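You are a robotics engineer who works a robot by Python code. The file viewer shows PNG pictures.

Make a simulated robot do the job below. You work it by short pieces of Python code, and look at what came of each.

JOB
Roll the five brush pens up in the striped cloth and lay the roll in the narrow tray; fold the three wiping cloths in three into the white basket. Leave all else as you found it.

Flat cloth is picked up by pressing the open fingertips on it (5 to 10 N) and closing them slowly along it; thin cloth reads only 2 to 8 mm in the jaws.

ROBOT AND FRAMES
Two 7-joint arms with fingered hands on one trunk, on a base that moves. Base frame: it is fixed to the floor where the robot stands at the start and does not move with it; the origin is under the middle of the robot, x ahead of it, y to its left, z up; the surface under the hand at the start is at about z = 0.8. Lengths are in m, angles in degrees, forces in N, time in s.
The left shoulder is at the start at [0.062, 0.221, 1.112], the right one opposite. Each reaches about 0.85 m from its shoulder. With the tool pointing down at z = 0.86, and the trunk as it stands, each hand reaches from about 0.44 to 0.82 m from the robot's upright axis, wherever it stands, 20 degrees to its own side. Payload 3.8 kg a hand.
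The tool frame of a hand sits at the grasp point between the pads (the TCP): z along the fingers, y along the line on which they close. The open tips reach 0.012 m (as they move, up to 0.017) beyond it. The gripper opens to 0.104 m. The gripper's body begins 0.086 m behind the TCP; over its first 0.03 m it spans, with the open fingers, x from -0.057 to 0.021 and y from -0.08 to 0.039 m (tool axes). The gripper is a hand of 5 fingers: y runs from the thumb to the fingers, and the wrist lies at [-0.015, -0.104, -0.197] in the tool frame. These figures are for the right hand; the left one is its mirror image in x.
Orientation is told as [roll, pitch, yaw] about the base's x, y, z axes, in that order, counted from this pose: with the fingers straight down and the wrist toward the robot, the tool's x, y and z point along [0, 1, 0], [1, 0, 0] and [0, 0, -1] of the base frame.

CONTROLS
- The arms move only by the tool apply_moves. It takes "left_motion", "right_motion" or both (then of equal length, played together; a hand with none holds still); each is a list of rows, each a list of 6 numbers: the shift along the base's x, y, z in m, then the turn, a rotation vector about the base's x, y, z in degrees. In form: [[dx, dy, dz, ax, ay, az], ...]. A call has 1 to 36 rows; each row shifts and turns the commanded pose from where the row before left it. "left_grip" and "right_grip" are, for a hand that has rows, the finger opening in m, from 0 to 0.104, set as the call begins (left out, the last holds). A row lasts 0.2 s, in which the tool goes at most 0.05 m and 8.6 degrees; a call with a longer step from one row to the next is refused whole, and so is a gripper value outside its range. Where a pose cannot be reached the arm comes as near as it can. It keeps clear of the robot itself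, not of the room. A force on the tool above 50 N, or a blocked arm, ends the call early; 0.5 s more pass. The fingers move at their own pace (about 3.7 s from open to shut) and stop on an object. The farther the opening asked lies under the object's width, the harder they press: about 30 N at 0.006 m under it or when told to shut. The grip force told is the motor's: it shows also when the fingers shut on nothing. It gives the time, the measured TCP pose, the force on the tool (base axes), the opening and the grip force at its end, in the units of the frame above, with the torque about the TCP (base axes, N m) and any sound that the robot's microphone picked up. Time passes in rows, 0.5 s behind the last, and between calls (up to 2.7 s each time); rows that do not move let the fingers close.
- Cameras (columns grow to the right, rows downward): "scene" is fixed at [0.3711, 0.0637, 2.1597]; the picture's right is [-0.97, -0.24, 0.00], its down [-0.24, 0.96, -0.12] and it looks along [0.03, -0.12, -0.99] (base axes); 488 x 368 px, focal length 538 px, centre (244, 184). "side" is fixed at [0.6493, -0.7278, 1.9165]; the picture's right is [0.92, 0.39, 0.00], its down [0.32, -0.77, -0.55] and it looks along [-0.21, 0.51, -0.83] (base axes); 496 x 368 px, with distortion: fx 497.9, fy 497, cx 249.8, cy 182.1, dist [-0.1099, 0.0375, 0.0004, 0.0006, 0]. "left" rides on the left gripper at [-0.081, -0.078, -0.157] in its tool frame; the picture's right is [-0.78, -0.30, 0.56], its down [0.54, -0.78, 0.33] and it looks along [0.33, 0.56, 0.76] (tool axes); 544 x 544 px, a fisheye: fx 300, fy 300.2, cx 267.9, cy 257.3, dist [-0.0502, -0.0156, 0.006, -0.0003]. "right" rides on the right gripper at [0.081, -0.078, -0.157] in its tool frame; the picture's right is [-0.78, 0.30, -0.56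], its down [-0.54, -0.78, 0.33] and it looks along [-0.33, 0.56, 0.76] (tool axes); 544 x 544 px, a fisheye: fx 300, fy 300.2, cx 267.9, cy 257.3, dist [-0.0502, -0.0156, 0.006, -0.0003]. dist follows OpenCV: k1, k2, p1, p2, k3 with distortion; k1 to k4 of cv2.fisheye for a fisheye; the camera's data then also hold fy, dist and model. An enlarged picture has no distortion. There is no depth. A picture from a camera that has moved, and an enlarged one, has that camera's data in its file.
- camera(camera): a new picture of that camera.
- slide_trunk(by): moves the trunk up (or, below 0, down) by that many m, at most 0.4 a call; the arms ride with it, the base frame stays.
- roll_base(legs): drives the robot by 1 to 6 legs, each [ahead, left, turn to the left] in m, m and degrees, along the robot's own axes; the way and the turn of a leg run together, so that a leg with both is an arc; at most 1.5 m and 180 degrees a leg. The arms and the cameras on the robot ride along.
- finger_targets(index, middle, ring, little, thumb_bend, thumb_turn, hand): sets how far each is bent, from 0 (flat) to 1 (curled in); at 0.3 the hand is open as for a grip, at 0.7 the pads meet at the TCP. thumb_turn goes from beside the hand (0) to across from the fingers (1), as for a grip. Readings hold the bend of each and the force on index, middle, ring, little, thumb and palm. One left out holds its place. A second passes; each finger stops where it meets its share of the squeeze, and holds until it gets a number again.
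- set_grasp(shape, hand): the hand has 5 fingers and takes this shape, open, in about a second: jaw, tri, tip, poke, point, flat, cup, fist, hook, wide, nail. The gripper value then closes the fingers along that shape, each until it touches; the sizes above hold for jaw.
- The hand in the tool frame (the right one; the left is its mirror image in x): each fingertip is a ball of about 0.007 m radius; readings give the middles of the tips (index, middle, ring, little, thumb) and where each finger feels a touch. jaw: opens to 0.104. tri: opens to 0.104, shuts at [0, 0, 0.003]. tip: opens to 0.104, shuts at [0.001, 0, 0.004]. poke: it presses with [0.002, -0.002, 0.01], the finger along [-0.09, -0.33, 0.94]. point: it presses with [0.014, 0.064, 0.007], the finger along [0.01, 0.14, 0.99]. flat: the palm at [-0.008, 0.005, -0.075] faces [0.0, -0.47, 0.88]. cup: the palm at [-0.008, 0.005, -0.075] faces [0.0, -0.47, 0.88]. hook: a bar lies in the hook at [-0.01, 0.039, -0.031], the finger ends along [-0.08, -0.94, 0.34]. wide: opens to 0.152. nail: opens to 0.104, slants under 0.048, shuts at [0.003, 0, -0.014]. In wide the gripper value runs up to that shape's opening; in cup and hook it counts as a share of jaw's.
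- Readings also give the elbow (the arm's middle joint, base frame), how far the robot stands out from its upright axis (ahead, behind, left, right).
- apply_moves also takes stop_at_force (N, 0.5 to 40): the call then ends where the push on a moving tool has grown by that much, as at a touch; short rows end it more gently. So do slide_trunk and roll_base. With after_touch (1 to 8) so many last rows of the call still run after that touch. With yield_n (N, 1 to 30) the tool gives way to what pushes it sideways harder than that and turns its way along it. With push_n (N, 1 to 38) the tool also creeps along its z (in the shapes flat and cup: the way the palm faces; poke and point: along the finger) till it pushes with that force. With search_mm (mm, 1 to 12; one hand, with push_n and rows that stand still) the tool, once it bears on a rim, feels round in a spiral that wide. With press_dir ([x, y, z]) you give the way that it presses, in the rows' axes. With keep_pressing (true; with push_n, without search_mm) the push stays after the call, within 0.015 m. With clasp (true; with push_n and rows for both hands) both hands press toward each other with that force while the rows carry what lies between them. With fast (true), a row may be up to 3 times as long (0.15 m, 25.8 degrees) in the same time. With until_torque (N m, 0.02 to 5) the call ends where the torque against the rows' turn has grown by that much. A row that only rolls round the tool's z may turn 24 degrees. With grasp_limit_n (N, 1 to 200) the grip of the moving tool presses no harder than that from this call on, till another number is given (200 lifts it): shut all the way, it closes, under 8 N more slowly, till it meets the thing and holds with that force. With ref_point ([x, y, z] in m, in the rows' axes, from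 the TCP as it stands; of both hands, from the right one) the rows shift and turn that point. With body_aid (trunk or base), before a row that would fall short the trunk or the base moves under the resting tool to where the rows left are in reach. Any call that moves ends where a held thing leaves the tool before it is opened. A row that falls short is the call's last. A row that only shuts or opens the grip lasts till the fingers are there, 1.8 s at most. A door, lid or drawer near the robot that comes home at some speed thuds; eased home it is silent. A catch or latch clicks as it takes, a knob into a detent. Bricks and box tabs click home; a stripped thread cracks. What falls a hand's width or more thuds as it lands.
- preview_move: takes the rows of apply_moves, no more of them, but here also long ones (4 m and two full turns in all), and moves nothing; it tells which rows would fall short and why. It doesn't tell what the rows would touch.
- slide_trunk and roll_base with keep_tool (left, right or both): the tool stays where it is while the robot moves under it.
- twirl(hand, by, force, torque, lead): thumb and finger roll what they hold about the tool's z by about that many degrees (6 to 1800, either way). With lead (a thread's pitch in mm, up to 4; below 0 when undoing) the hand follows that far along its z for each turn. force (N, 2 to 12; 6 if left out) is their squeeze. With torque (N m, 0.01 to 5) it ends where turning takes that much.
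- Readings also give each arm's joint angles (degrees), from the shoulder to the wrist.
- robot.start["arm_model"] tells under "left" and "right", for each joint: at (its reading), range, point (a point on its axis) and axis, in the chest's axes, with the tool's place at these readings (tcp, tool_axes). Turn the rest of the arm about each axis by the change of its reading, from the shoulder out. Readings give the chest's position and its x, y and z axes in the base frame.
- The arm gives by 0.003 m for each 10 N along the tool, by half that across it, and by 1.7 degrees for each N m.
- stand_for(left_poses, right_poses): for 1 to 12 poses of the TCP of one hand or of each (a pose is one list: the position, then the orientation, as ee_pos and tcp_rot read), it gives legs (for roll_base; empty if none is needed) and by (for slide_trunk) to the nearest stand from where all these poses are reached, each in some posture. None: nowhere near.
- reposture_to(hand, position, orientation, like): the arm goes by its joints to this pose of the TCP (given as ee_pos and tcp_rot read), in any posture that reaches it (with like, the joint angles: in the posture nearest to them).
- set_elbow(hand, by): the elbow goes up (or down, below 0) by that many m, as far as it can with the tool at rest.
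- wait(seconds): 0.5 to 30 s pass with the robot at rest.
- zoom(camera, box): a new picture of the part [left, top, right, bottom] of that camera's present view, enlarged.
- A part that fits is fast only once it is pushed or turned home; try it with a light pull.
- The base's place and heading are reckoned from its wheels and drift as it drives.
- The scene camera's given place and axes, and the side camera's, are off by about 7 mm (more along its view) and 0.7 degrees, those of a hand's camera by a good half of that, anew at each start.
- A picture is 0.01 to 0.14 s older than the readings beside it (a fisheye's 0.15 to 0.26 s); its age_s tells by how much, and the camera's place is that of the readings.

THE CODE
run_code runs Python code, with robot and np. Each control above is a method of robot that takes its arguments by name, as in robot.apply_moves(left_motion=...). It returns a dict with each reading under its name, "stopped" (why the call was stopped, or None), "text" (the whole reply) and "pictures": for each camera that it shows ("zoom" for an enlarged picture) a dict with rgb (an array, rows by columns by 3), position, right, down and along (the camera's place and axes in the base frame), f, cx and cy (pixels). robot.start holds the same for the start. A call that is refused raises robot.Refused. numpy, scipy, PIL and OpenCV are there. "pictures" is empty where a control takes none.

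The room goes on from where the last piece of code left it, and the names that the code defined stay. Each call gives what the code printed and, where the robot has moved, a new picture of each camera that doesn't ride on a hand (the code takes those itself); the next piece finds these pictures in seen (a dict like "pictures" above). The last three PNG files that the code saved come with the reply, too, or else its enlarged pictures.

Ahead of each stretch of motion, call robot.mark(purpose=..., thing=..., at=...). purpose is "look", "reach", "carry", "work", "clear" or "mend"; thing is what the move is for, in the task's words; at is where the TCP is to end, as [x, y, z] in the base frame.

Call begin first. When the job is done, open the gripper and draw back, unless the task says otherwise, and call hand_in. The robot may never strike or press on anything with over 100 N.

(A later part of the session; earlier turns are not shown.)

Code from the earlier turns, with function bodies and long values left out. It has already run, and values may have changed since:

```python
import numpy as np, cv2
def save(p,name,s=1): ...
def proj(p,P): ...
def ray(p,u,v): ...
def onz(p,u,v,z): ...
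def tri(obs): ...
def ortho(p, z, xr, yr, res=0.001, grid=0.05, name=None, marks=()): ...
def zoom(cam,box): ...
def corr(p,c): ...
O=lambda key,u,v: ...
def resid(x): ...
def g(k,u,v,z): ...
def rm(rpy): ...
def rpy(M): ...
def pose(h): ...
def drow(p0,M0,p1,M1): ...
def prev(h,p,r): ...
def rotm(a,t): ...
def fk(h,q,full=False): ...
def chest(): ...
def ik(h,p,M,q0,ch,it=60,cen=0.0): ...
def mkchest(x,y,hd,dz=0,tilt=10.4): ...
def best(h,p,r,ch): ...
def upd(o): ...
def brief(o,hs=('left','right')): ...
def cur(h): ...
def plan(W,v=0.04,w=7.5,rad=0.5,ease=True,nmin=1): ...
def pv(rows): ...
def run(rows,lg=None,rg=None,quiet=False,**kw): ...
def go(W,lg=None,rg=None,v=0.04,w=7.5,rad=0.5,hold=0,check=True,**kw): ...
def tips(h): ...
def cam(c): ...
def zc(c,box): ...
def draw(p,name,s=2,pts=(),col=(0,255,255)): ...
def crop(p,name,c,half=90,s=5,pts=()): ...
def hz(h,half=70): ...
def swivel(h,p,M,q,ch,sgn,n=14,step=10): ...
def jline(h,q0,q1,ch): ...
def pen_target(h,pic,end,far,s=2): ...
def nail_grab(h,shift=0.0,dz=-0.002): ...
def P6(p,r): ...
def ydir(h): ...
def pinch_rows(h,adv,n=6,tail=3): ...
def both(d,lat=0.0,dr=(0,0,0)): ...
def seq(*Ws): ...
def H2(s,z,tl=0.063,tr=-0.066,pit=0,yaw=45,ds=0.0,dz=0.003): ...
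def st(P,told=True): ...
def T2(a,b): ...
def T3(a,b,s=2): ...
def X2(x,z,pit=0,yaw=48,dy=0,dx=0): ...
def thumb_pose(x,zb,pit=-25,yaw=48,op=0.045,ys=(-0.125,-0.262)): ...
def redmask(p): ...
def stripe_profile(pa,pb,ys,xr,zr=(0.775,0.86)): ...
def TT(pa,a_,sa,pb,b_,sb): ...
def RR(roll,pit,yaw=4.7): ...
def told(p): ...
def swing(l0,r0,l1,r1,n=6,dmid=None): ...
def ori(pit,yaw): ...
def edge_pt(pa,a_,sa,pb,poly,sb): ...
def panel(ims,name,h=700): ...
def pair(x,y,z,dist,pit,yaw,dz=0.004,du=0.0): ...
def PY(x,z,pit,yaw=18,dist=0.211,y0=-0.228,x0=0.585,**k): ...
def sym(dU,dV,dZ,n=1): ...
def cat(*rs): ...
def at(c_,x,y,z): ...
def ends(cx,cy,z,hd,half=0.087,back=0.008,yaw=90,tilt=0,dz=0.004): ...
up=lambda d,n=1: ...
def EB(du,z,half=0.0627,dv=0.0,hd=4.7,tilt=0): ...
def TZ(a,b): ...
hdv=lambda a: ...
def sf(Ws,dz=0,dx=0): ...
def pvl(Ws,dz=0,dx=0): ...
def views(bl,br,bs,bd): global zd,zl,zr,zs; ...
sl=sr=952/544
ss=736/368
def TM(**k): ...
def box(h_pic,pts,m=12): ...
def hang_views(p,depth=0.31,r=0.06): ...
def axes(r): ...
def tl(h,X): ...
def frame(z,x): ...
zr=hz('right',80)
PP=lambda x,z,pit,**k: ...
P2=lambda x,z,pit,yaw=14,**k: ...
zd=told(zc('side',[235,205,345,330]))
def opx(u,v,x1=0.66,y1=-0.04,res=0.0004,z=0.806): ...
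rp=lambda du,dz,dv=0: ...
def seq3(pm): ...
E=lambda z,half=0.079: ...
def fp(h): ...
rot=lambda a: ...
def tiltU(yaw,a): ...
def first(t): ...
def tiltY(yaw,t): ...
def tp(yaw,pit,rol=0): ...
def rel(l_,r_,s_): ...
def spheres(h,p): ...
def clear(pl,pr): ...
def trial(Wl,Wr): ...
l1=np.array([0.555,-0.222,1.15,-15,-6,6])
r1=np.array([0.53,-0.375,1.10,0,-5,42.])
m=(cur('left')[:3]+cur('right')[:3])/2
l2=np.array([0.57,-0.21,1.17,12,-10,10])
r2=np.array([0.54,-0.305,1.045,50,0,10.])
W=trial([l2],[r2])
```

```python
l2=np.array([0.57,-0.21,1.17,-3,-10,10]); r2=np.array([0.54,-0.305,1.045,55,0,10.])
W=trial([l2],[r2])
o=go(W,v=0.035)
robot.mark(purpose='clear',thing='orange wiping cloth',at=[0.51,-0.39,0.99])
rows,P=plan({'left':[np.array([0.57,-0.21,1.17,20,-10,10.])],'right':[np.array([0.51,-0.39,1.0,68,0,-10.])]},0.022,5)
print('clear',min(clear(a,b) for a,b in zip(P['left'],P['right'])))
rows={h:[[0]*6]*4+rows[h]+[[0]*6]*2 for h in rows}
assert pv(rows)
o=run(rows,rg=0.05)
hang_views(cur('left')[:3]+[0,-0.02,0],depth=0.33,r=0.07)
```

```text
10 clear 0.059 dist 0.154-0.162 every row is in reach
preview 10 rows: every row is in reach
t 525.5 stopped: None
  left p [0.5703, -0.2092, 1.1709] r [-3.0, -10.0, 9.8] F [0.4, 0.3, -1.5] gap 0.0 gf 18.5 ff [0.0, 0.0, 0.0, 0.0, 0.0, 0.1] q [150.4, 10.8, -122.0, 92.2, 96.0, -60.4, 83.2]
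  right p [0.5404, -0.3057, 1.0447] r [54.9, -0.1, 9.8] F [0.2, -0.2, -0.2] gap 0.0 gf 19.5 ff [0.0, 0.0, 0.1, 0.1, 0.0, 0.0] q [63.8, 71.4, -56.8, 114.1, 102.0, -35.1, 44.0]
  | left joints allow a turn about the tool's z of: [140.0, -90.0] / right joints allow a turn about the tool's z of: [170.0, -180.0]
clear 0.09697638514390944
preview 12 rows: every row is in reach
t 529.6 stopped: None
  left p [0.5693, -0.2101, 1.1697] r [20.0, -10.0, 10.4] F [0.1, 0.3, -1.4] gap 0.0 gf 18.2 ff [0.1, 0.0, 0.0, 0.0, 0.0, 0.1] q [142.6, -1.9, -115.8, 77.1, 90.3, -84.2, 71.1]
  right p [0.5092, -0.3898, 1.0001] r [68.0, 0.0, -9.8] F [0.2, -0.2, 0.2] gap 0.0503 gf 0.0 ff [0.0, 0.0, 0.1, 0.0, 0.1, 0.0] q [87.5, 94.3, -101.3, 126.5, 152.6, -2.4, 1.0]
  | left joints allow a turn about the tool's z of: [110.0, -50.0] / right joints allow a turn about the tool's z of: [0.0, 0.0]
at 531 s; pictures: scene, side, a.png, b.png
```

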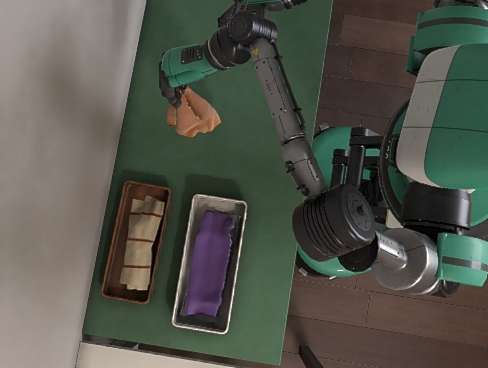

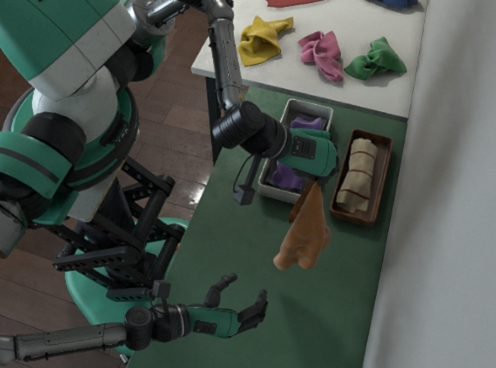

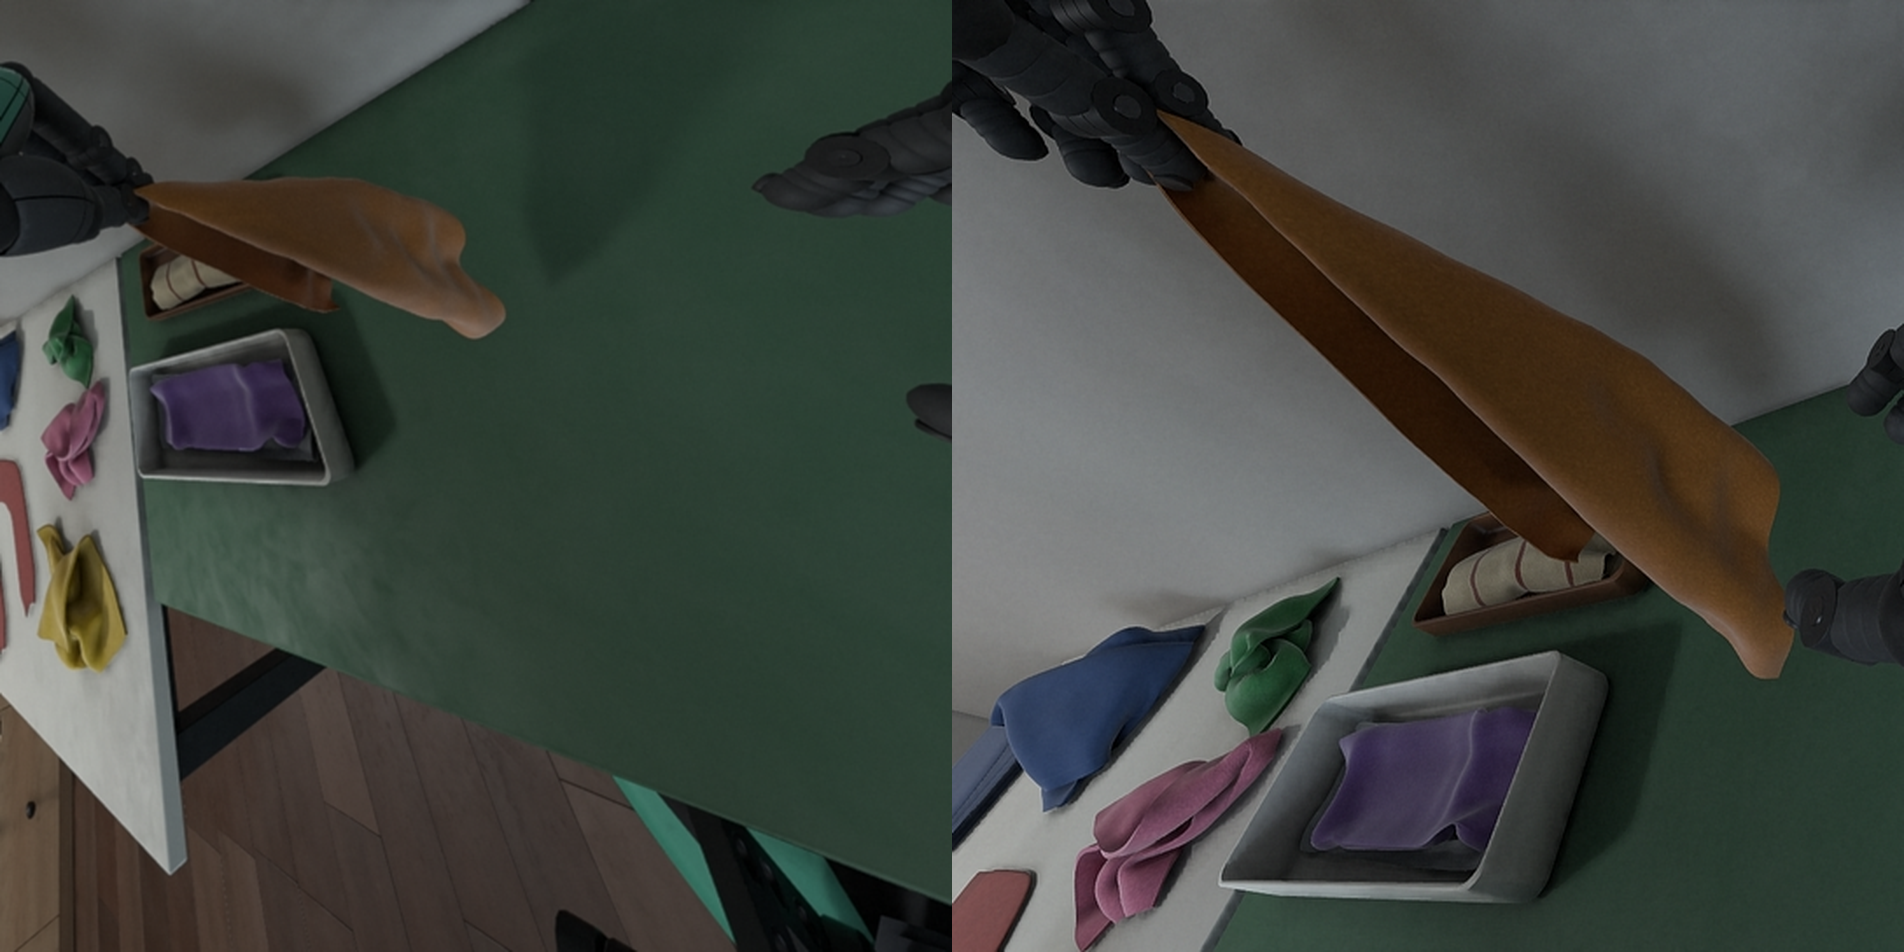

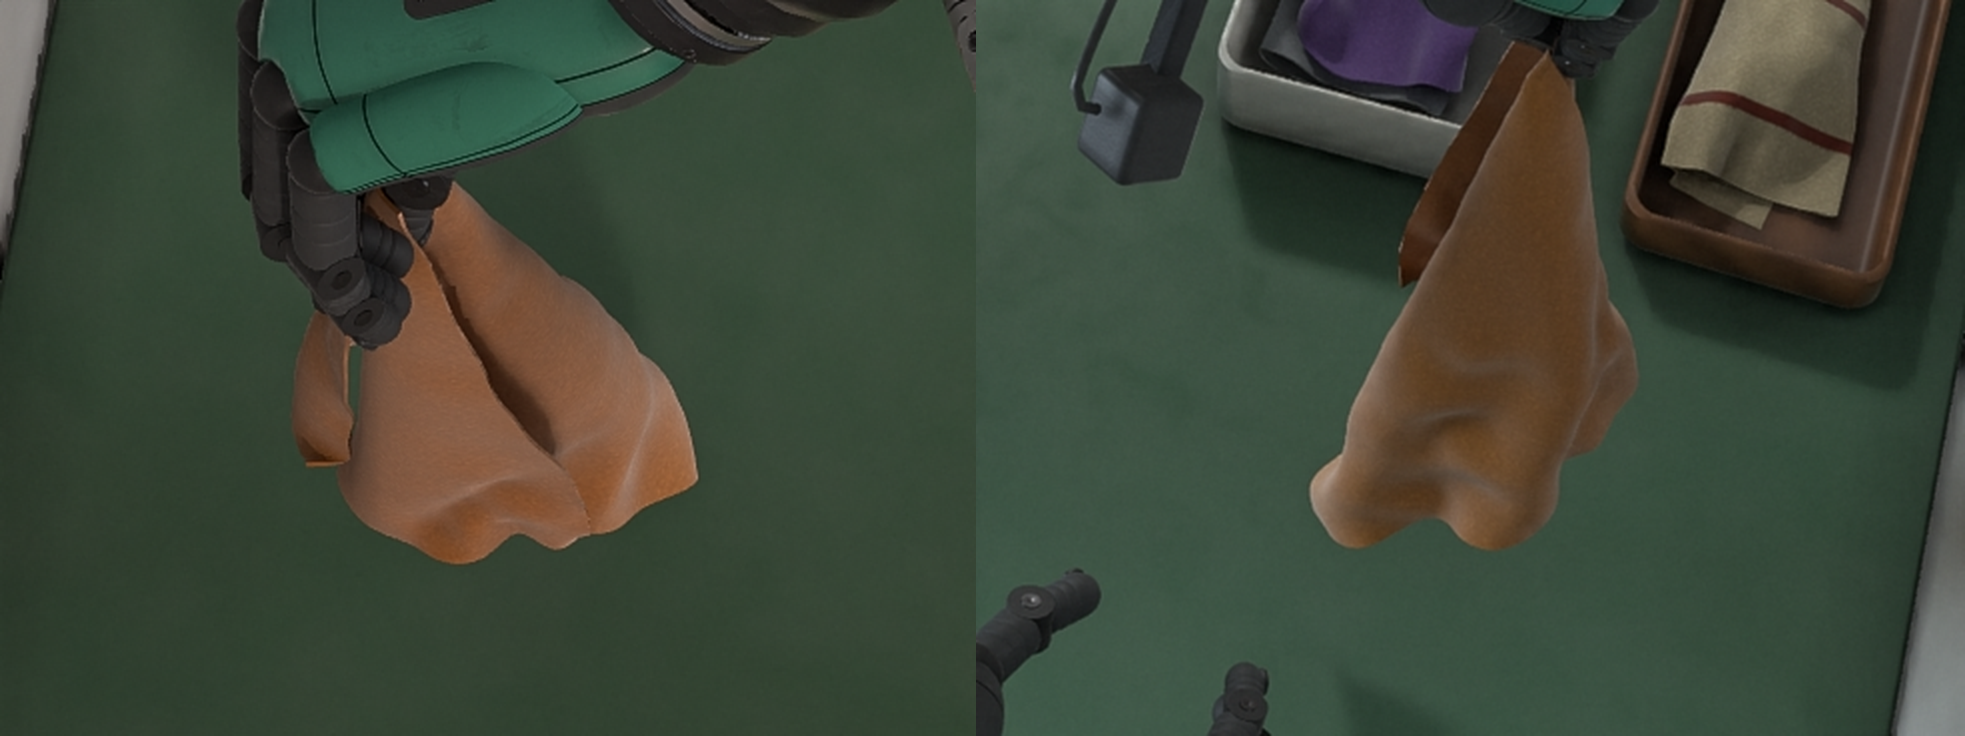

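```python
pts=[np.array([0.56,-0.215,0.0])+[a,b,c_] for a in (-0.07,0.07) for b in (-0.06,0.06) for c_ in (0.86,1.04)]
views(box(cam('left'),pts,2),box(cam('right'),pts,2),box(cam('scene'),pts,2),box(cam('side'),pts,2))
```

```text
at 533 s; pictures: a.png, b.png
```

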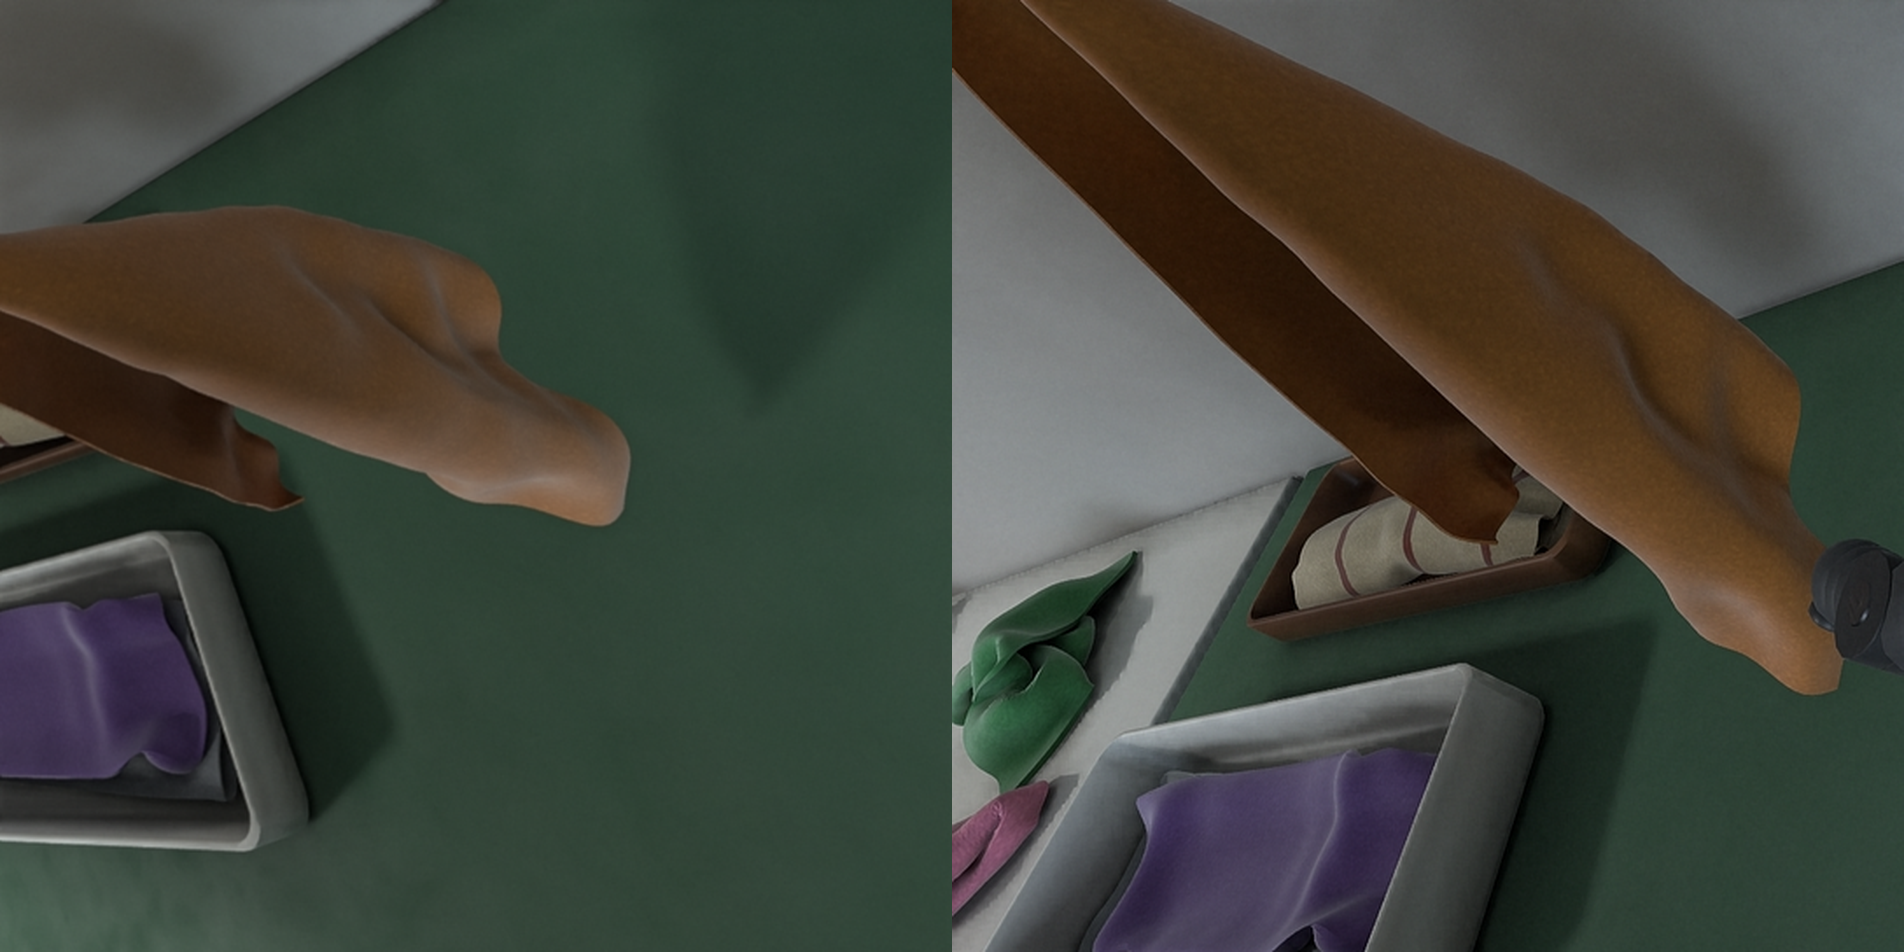

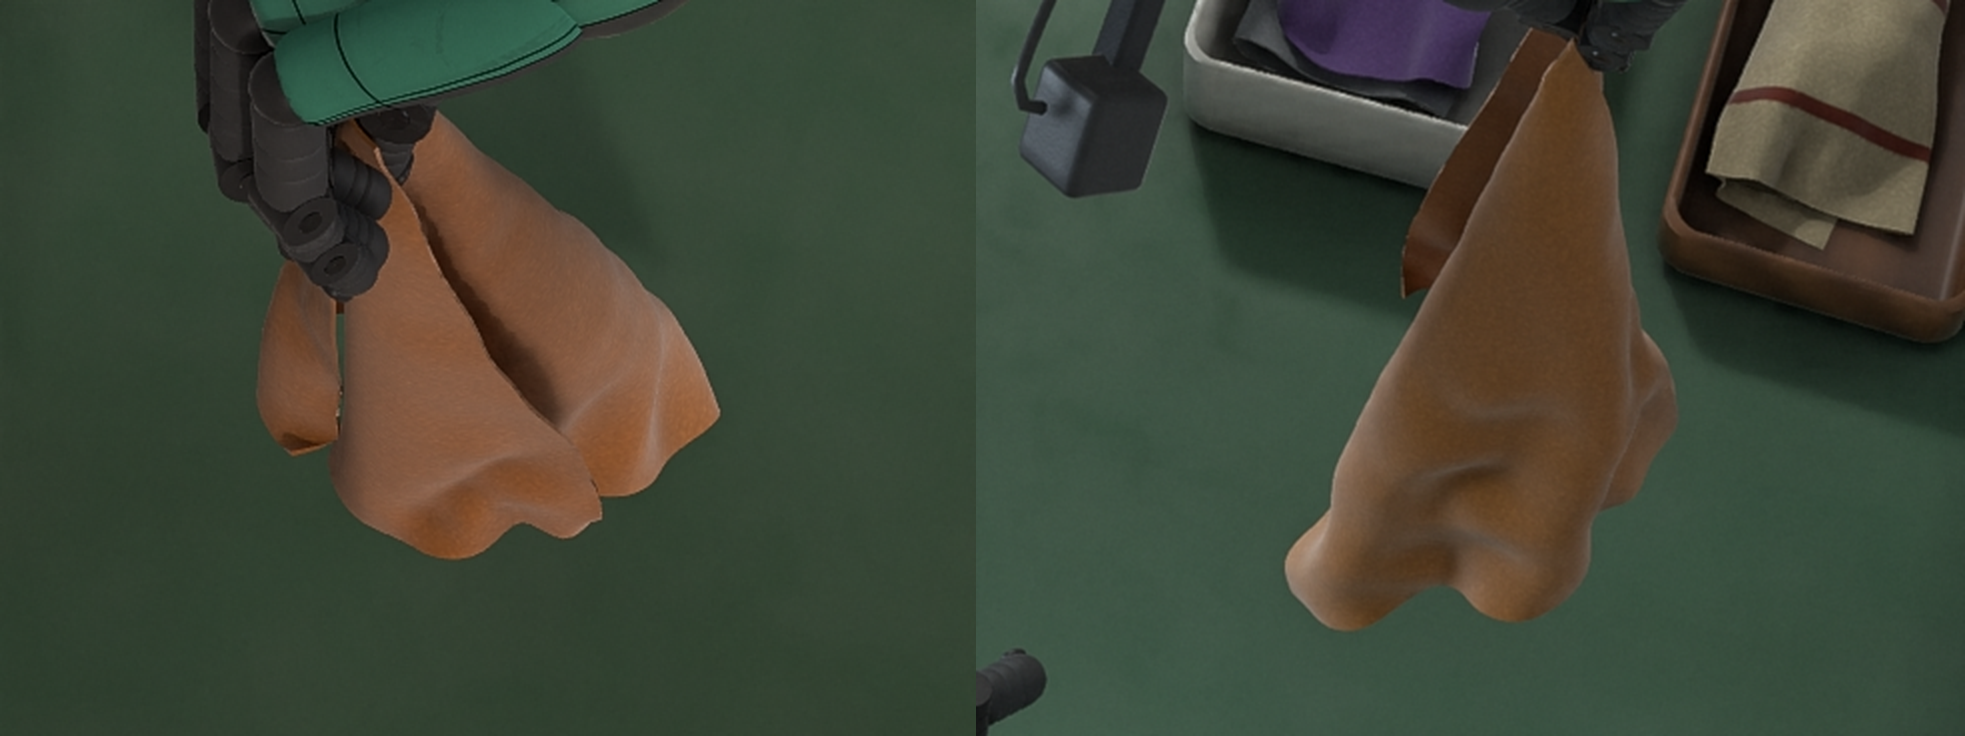

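```python
print('A?',TM(s=(295,455),d=(1612-976,510)),TM(s=(338,440),d=(1612-976,510)),TM(s=(258,385),d=(1676-976,400)))
print('E',TM(l=(303,498),r=(1497-952,543),s=(602,518),d=(1403-976,296)))
for yaw,pit,rol in [(-30,-20,50),(-45,-20,60),(-45,-25,75),(-60,-20,70),(-60,-30,80),(-30,-35,60),(-75,-15,80)]:
    R_=tp(yaw,pit,rol); rows,P=plan({'left':[np.r_[0.57,-0.22,1.19,R_]]},0.035,7.5)
    print(yaw,pit,rol,R_.round(),robot.preview_move(left_motion=rows['left'])['text'].split('\n')[0][:150], round(min(clear(a,cur('right')) for a in P['left']),3))
```

```text
A? (array([ 0.6167, -0.1951,  0.8783]), array([0.0064, 0.0064])) (array([ 0.611 , -0.1997,  0.8828]), array([0.0001, 0.0001])) (array([ 0.6208, -0.1933,  0.9594]), array([0.0007, 0.0007]))
E (array([ 0.5275, -0.1841,  0.9451]), array([0.0024, 0.0077, 0.0039, 0.0033]))
-30 -20 50 [ 50. -20. -30.] every row is in reach 0.116
-45 -20 60 [ 60. -20. -45.] every row is in reach 0.118
-45 -25 75 [ 75. -25. -45.] every row is in reach 0.099
-60 -20 70 [ 70. -20. -60.] every row is in reach 0.12
-60 -30 80 [ 80. -30. -60.] every row is in reach 0.108
-30 -35 60 [ 60. -35. -30.] every row is in reach 0.093
-75 -15 80 [ 80. -15. -75.] every row is in reach 0.122
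at 533 s; pictures: scene, side
```

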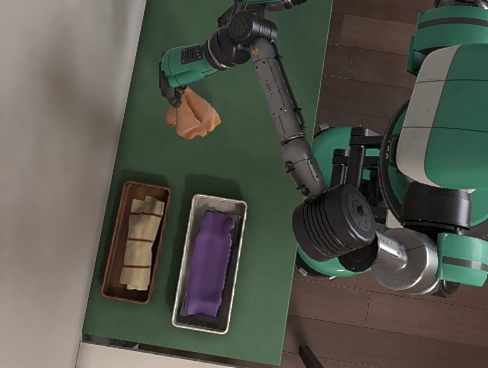

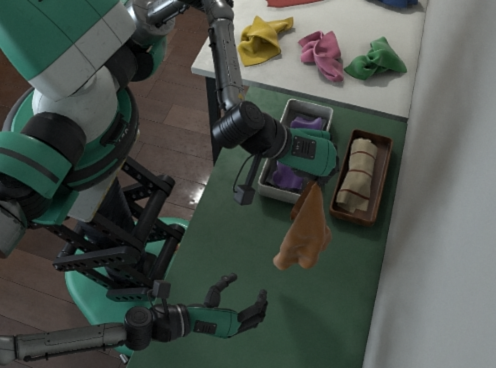

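```python
robot.mark(purpose='work',thing='orange wiping cloth',at=[0.57,-0.22,1.19])
o=go({'left':[np.array([0.57,-0.22,1.19,70,-22,-52.])]},v=0.03,w=6.5,hold=3)
hang_views(cur('left')[:3],depth=0.33,r=0.07)
```

```text
preview 15 rows: every row is in reach
t 536.1 stopped: None
  left p [0.5709, -0.22, 1.1893] r [69.7, -21.9, -52.1] F [0.6, 0.4, -1.3] gap 0.0 gf 18.0 ff [0.1, 0.0, 0.0, 0.0, 0.0, 0.0] q [140.0, 12.9, -116.3, 114.2, 30.9, -74.9, 56.3]
  | left joints allow a turn about the tool's z of: [160.0, -90.0]
at 537 s; pictures: scene, side, a.png, b.png
```

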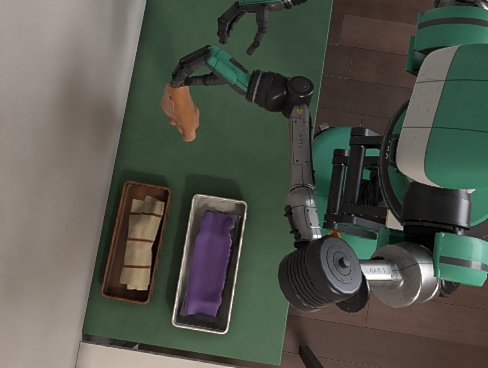

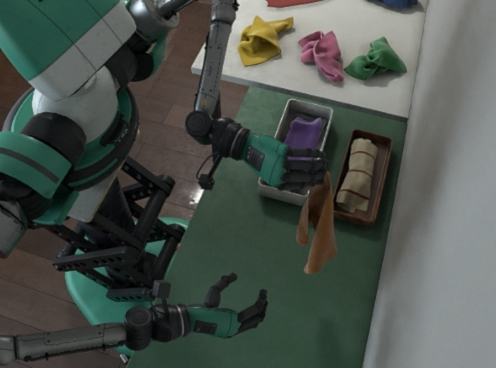

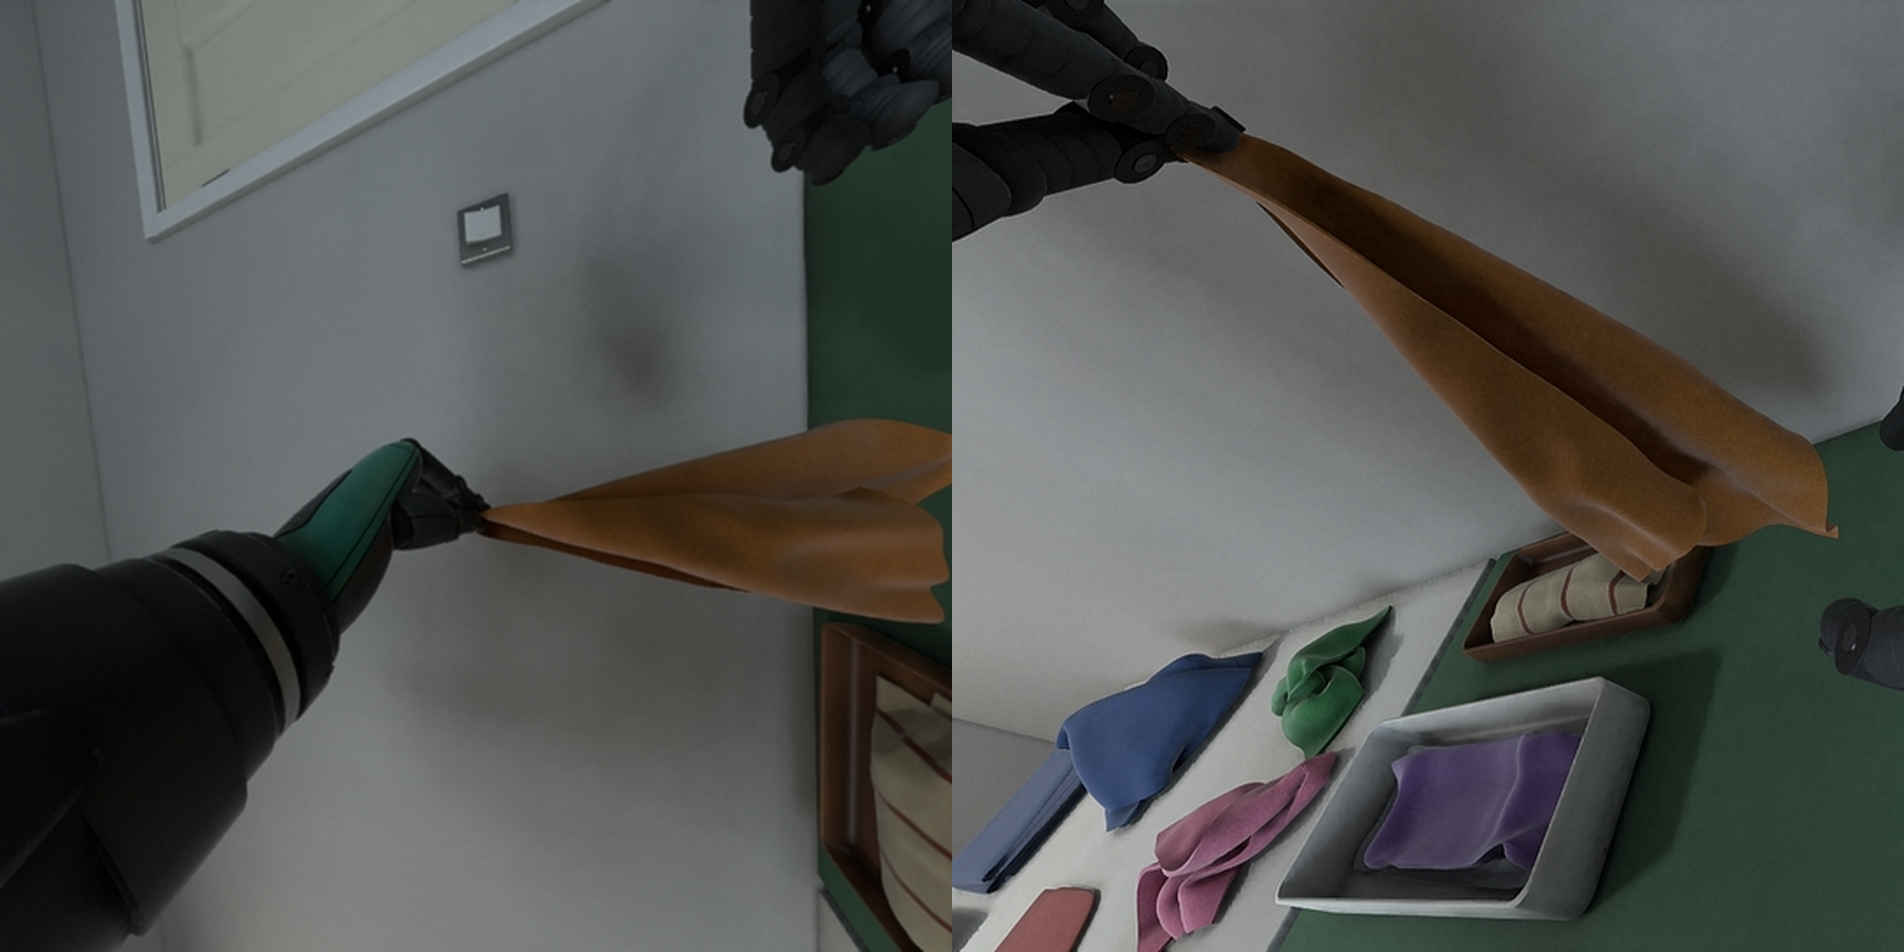

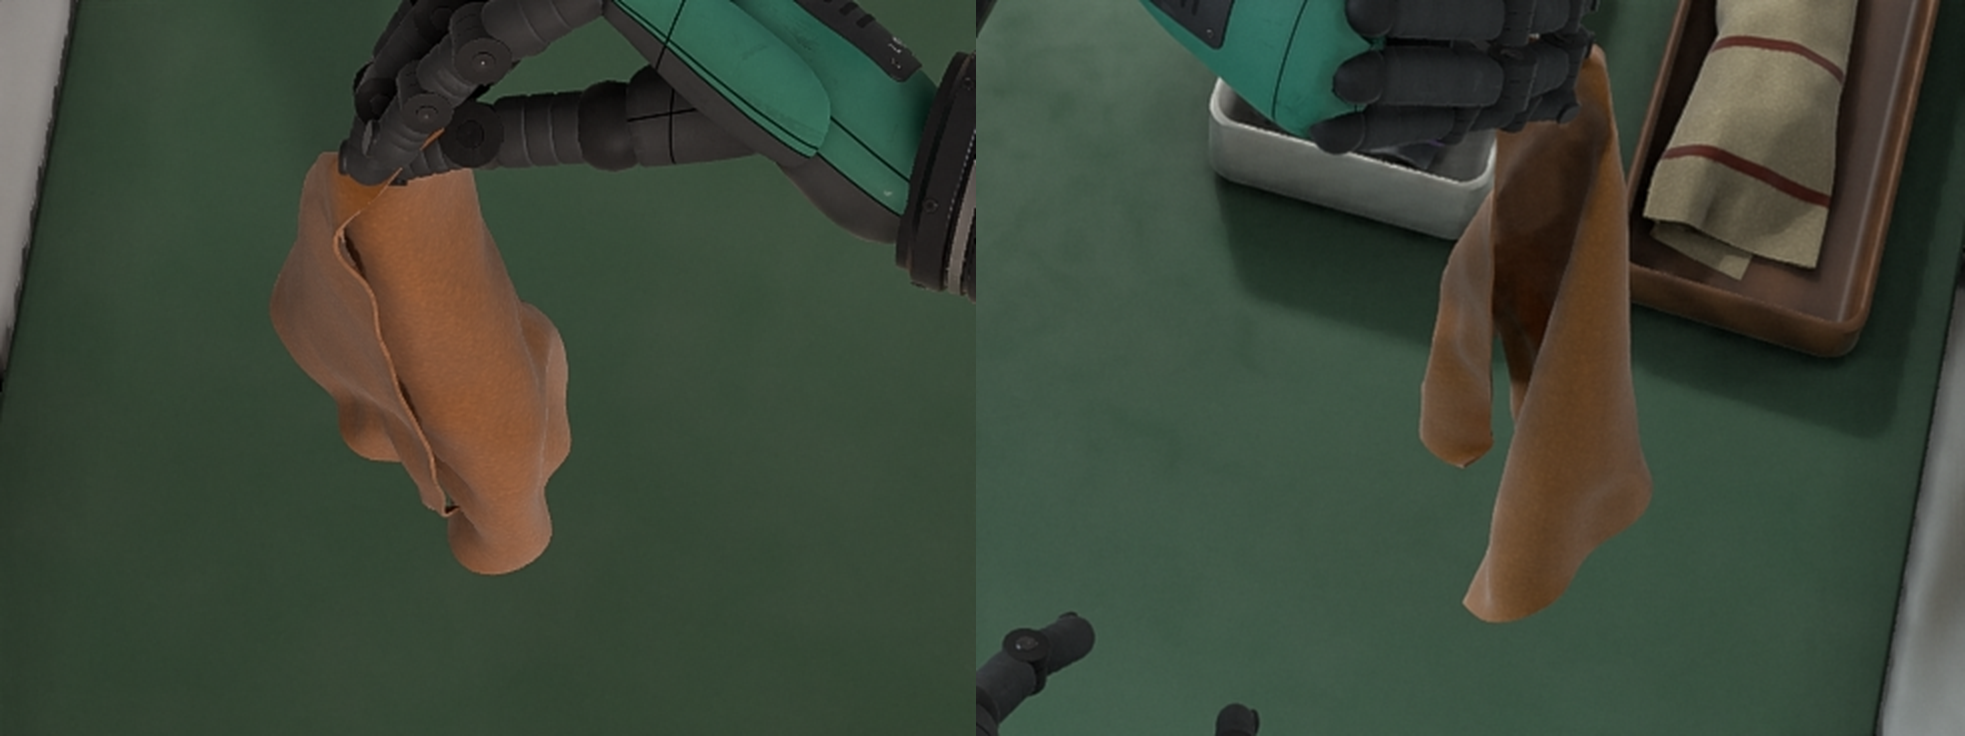

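```python
Aest,e=TM(r=(1703-952,520),d=(1490-976,440)); print(Aest,e)
pts=[Aest+[a,b,c_] for a in (-0.04,0.05) for b in (-0.03,0.05) for c_ in (-0.04,0.07)]
lc=cam('left'); bl=box(lc,pts,2); print(bl)
views(bl,box(cam('right'),pts,2),box(cam('scene'),pts,2),box(cam('side'),pts,2))
```

```text
[ 0.5792 -0.2186  0.9393] [0.0023 0.0023]
[401, 233, 543, 375]
at 541 s; pictures: a.png, b.png
```

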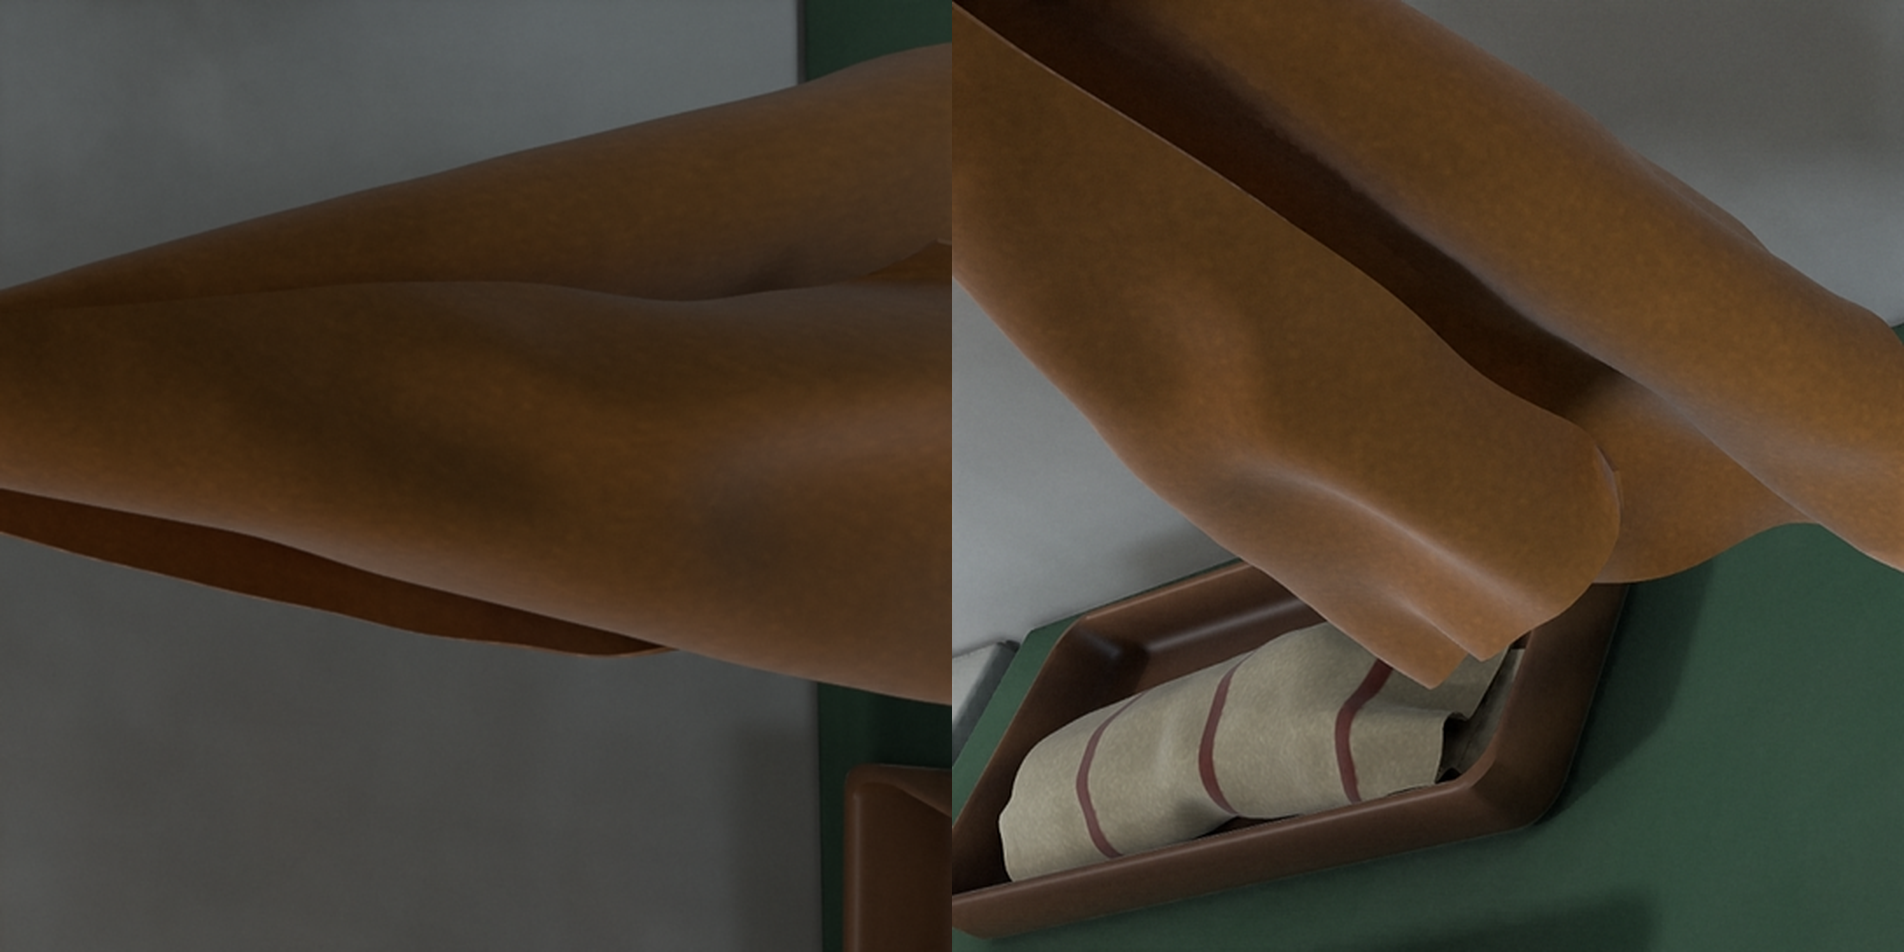

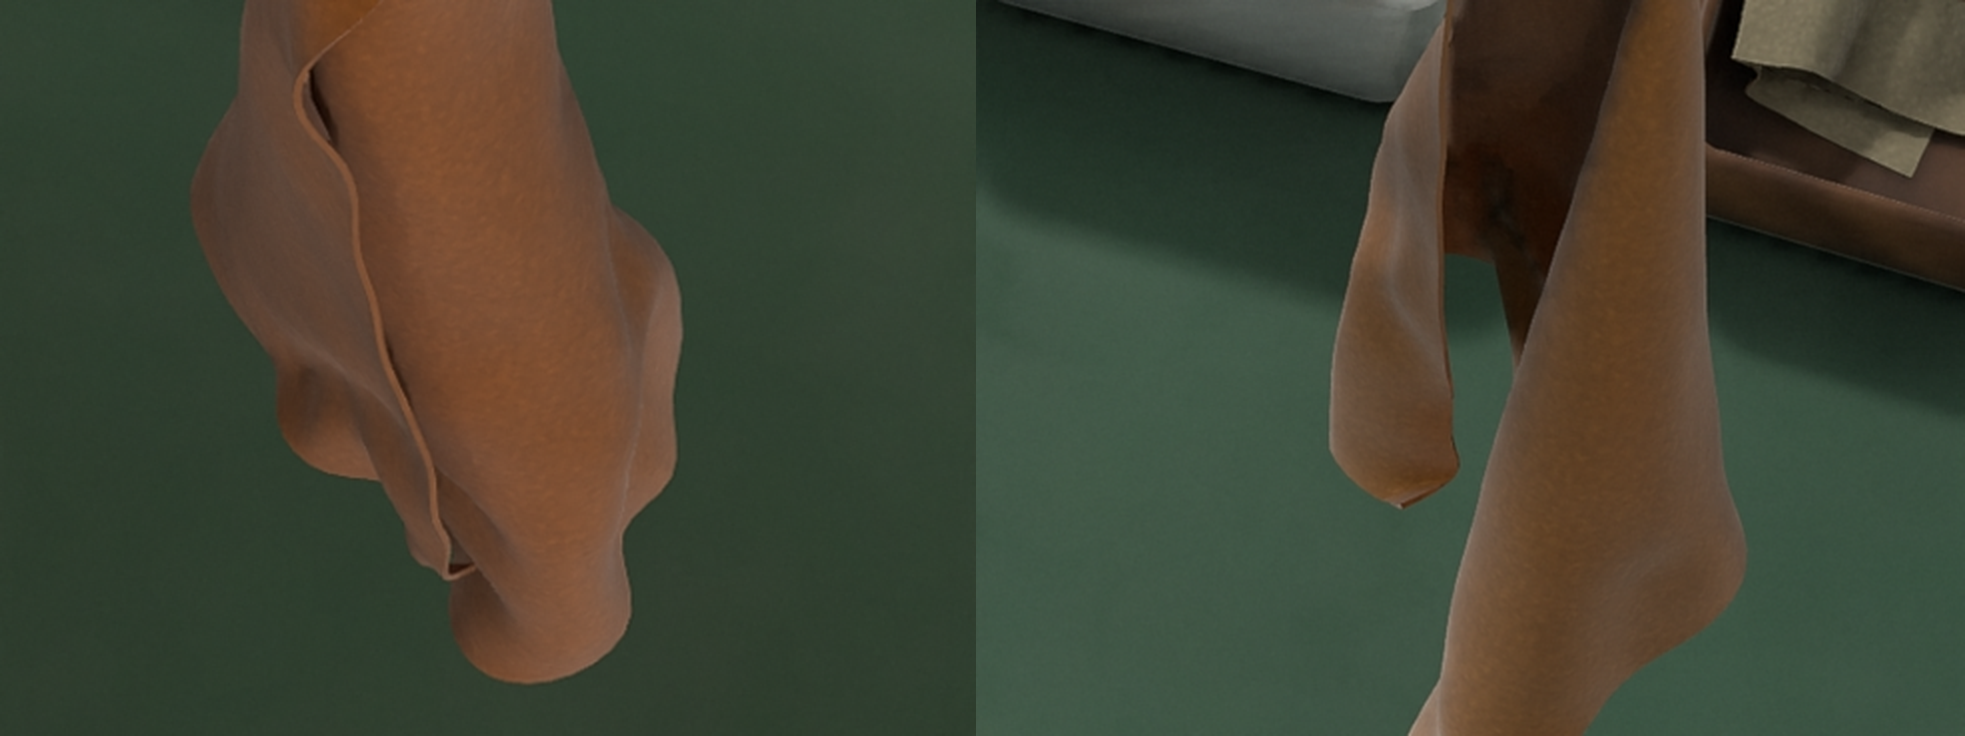

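```python
polyE=[(x-976,y) for x,y in [(1448,-150),(1445,20),(1442,250),(1447,380),(1452,430),(1458,465),(1440,488),(1402,507),(1360,490),(1332,452)]]
for p in [(1100,98),(1240,188),(1400,302),(1490,385),(1560,418),(1600,448),(1619,500),(1600,570),(1540,622),(1483,660)]:
    X,e,q=edge_pt(zr,(p[0]-952,p[1]),sr,zd,polyE,ss); print('edge',p,X.round(4),round(e,4),(q+[976,0]).round())
polyL=[(x-976,y) for x,y in [(1625,20),(1580,180),(1520,360),(1470,540),(1442,680)]]
for p in [(1300,160),(1420,250),(1530,325),(1640,385),(1790,510)]:
    X,e,q=edge_pt(zr,(p[0]-952,p[1]),sr,zd,polyL,ss); print('lobe',p,X.round(4),round(e,4),(q+[976,0]).round())
print(zr['position'],zd['position'])
a=zoom('right',box(cam('right'),[Aest+[a,b,c_] for a in (-0.015,0.015) for b in (-0.015,0.015) for c_ in (-0.02,0.025)],1)); b=zoom('side',box(cam('side'),[Aest+[a,b,c_] for a in (-0.015,0.015) for b in (-0.015,0.015) for c_ in (-0.02,0.025)],1))
panel([np.clip(a['rgb']*1.8,0,255).astype(np.uint8),np.clip(b['rgb']*1.6,0,255).astype(np.uint8)],'a.png',800)
```

```text
edge (1100, 98) [ 0.5724 -0.2441  1.0645] 0.0 [1443.  281.]
edge (1240, 188) [ 0.5753 -0.2436  1.0409] 0.0001 [1446.  344.]
edge (1400, 302) [ 0.5791 -0.2408  1.008 ] 0.0 [1451.  418.]
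edge (1490, 385) [ 0.5812 -0.235   0.983 ] 0.0 [1456.  455.]
edge (1560, 418) [ 0.575  -0.248   0.9766] 0.001 [1402.  507.]
edge (1600, 448) [ 0.5759 -0.2437  0.9656] 0.0031 [1405.  506.]
edge (1619, 500) [ 0.5746 -0.2371  0.9526] 0.0028 [1403.  506.]
edge (1600, 570) [ 0.5778 -0.2138  0.9312] 0.0 [1447.  478.]
edge (1540, 622) [ 0.5722 -0.1942  0.9259] 0.0 [1450.  406.]
edge (1483, 660) [ 0.5664 -0.1795  0.9248] 0.0 [1446.  344.]
lobe (1300, 160) [ 0.5894 -0.2387  1.0335] 0.0001 [1518.  366.]
lobe (1420, 250) [ 0.5892 -0.2412  1.0094] 0.0 [1499.  434.]
lobe (1530, 325) [ 0.5892 -0.2451  0.9868] 0.0002 [1480.  503.]
lobe (1640, 385) [ 0.59   -0.2507  0.9651] 0.0001 [1463.  574.]
lobe (1790, 510) [ 0.5908 -0.2505  0.9215] 0.0001 [1445.  666.]
[ 0.4127 -0.4903  1.1336] [ 0.6421 -0.7256  1.9155]
at 542 s; pictures: a.png
```

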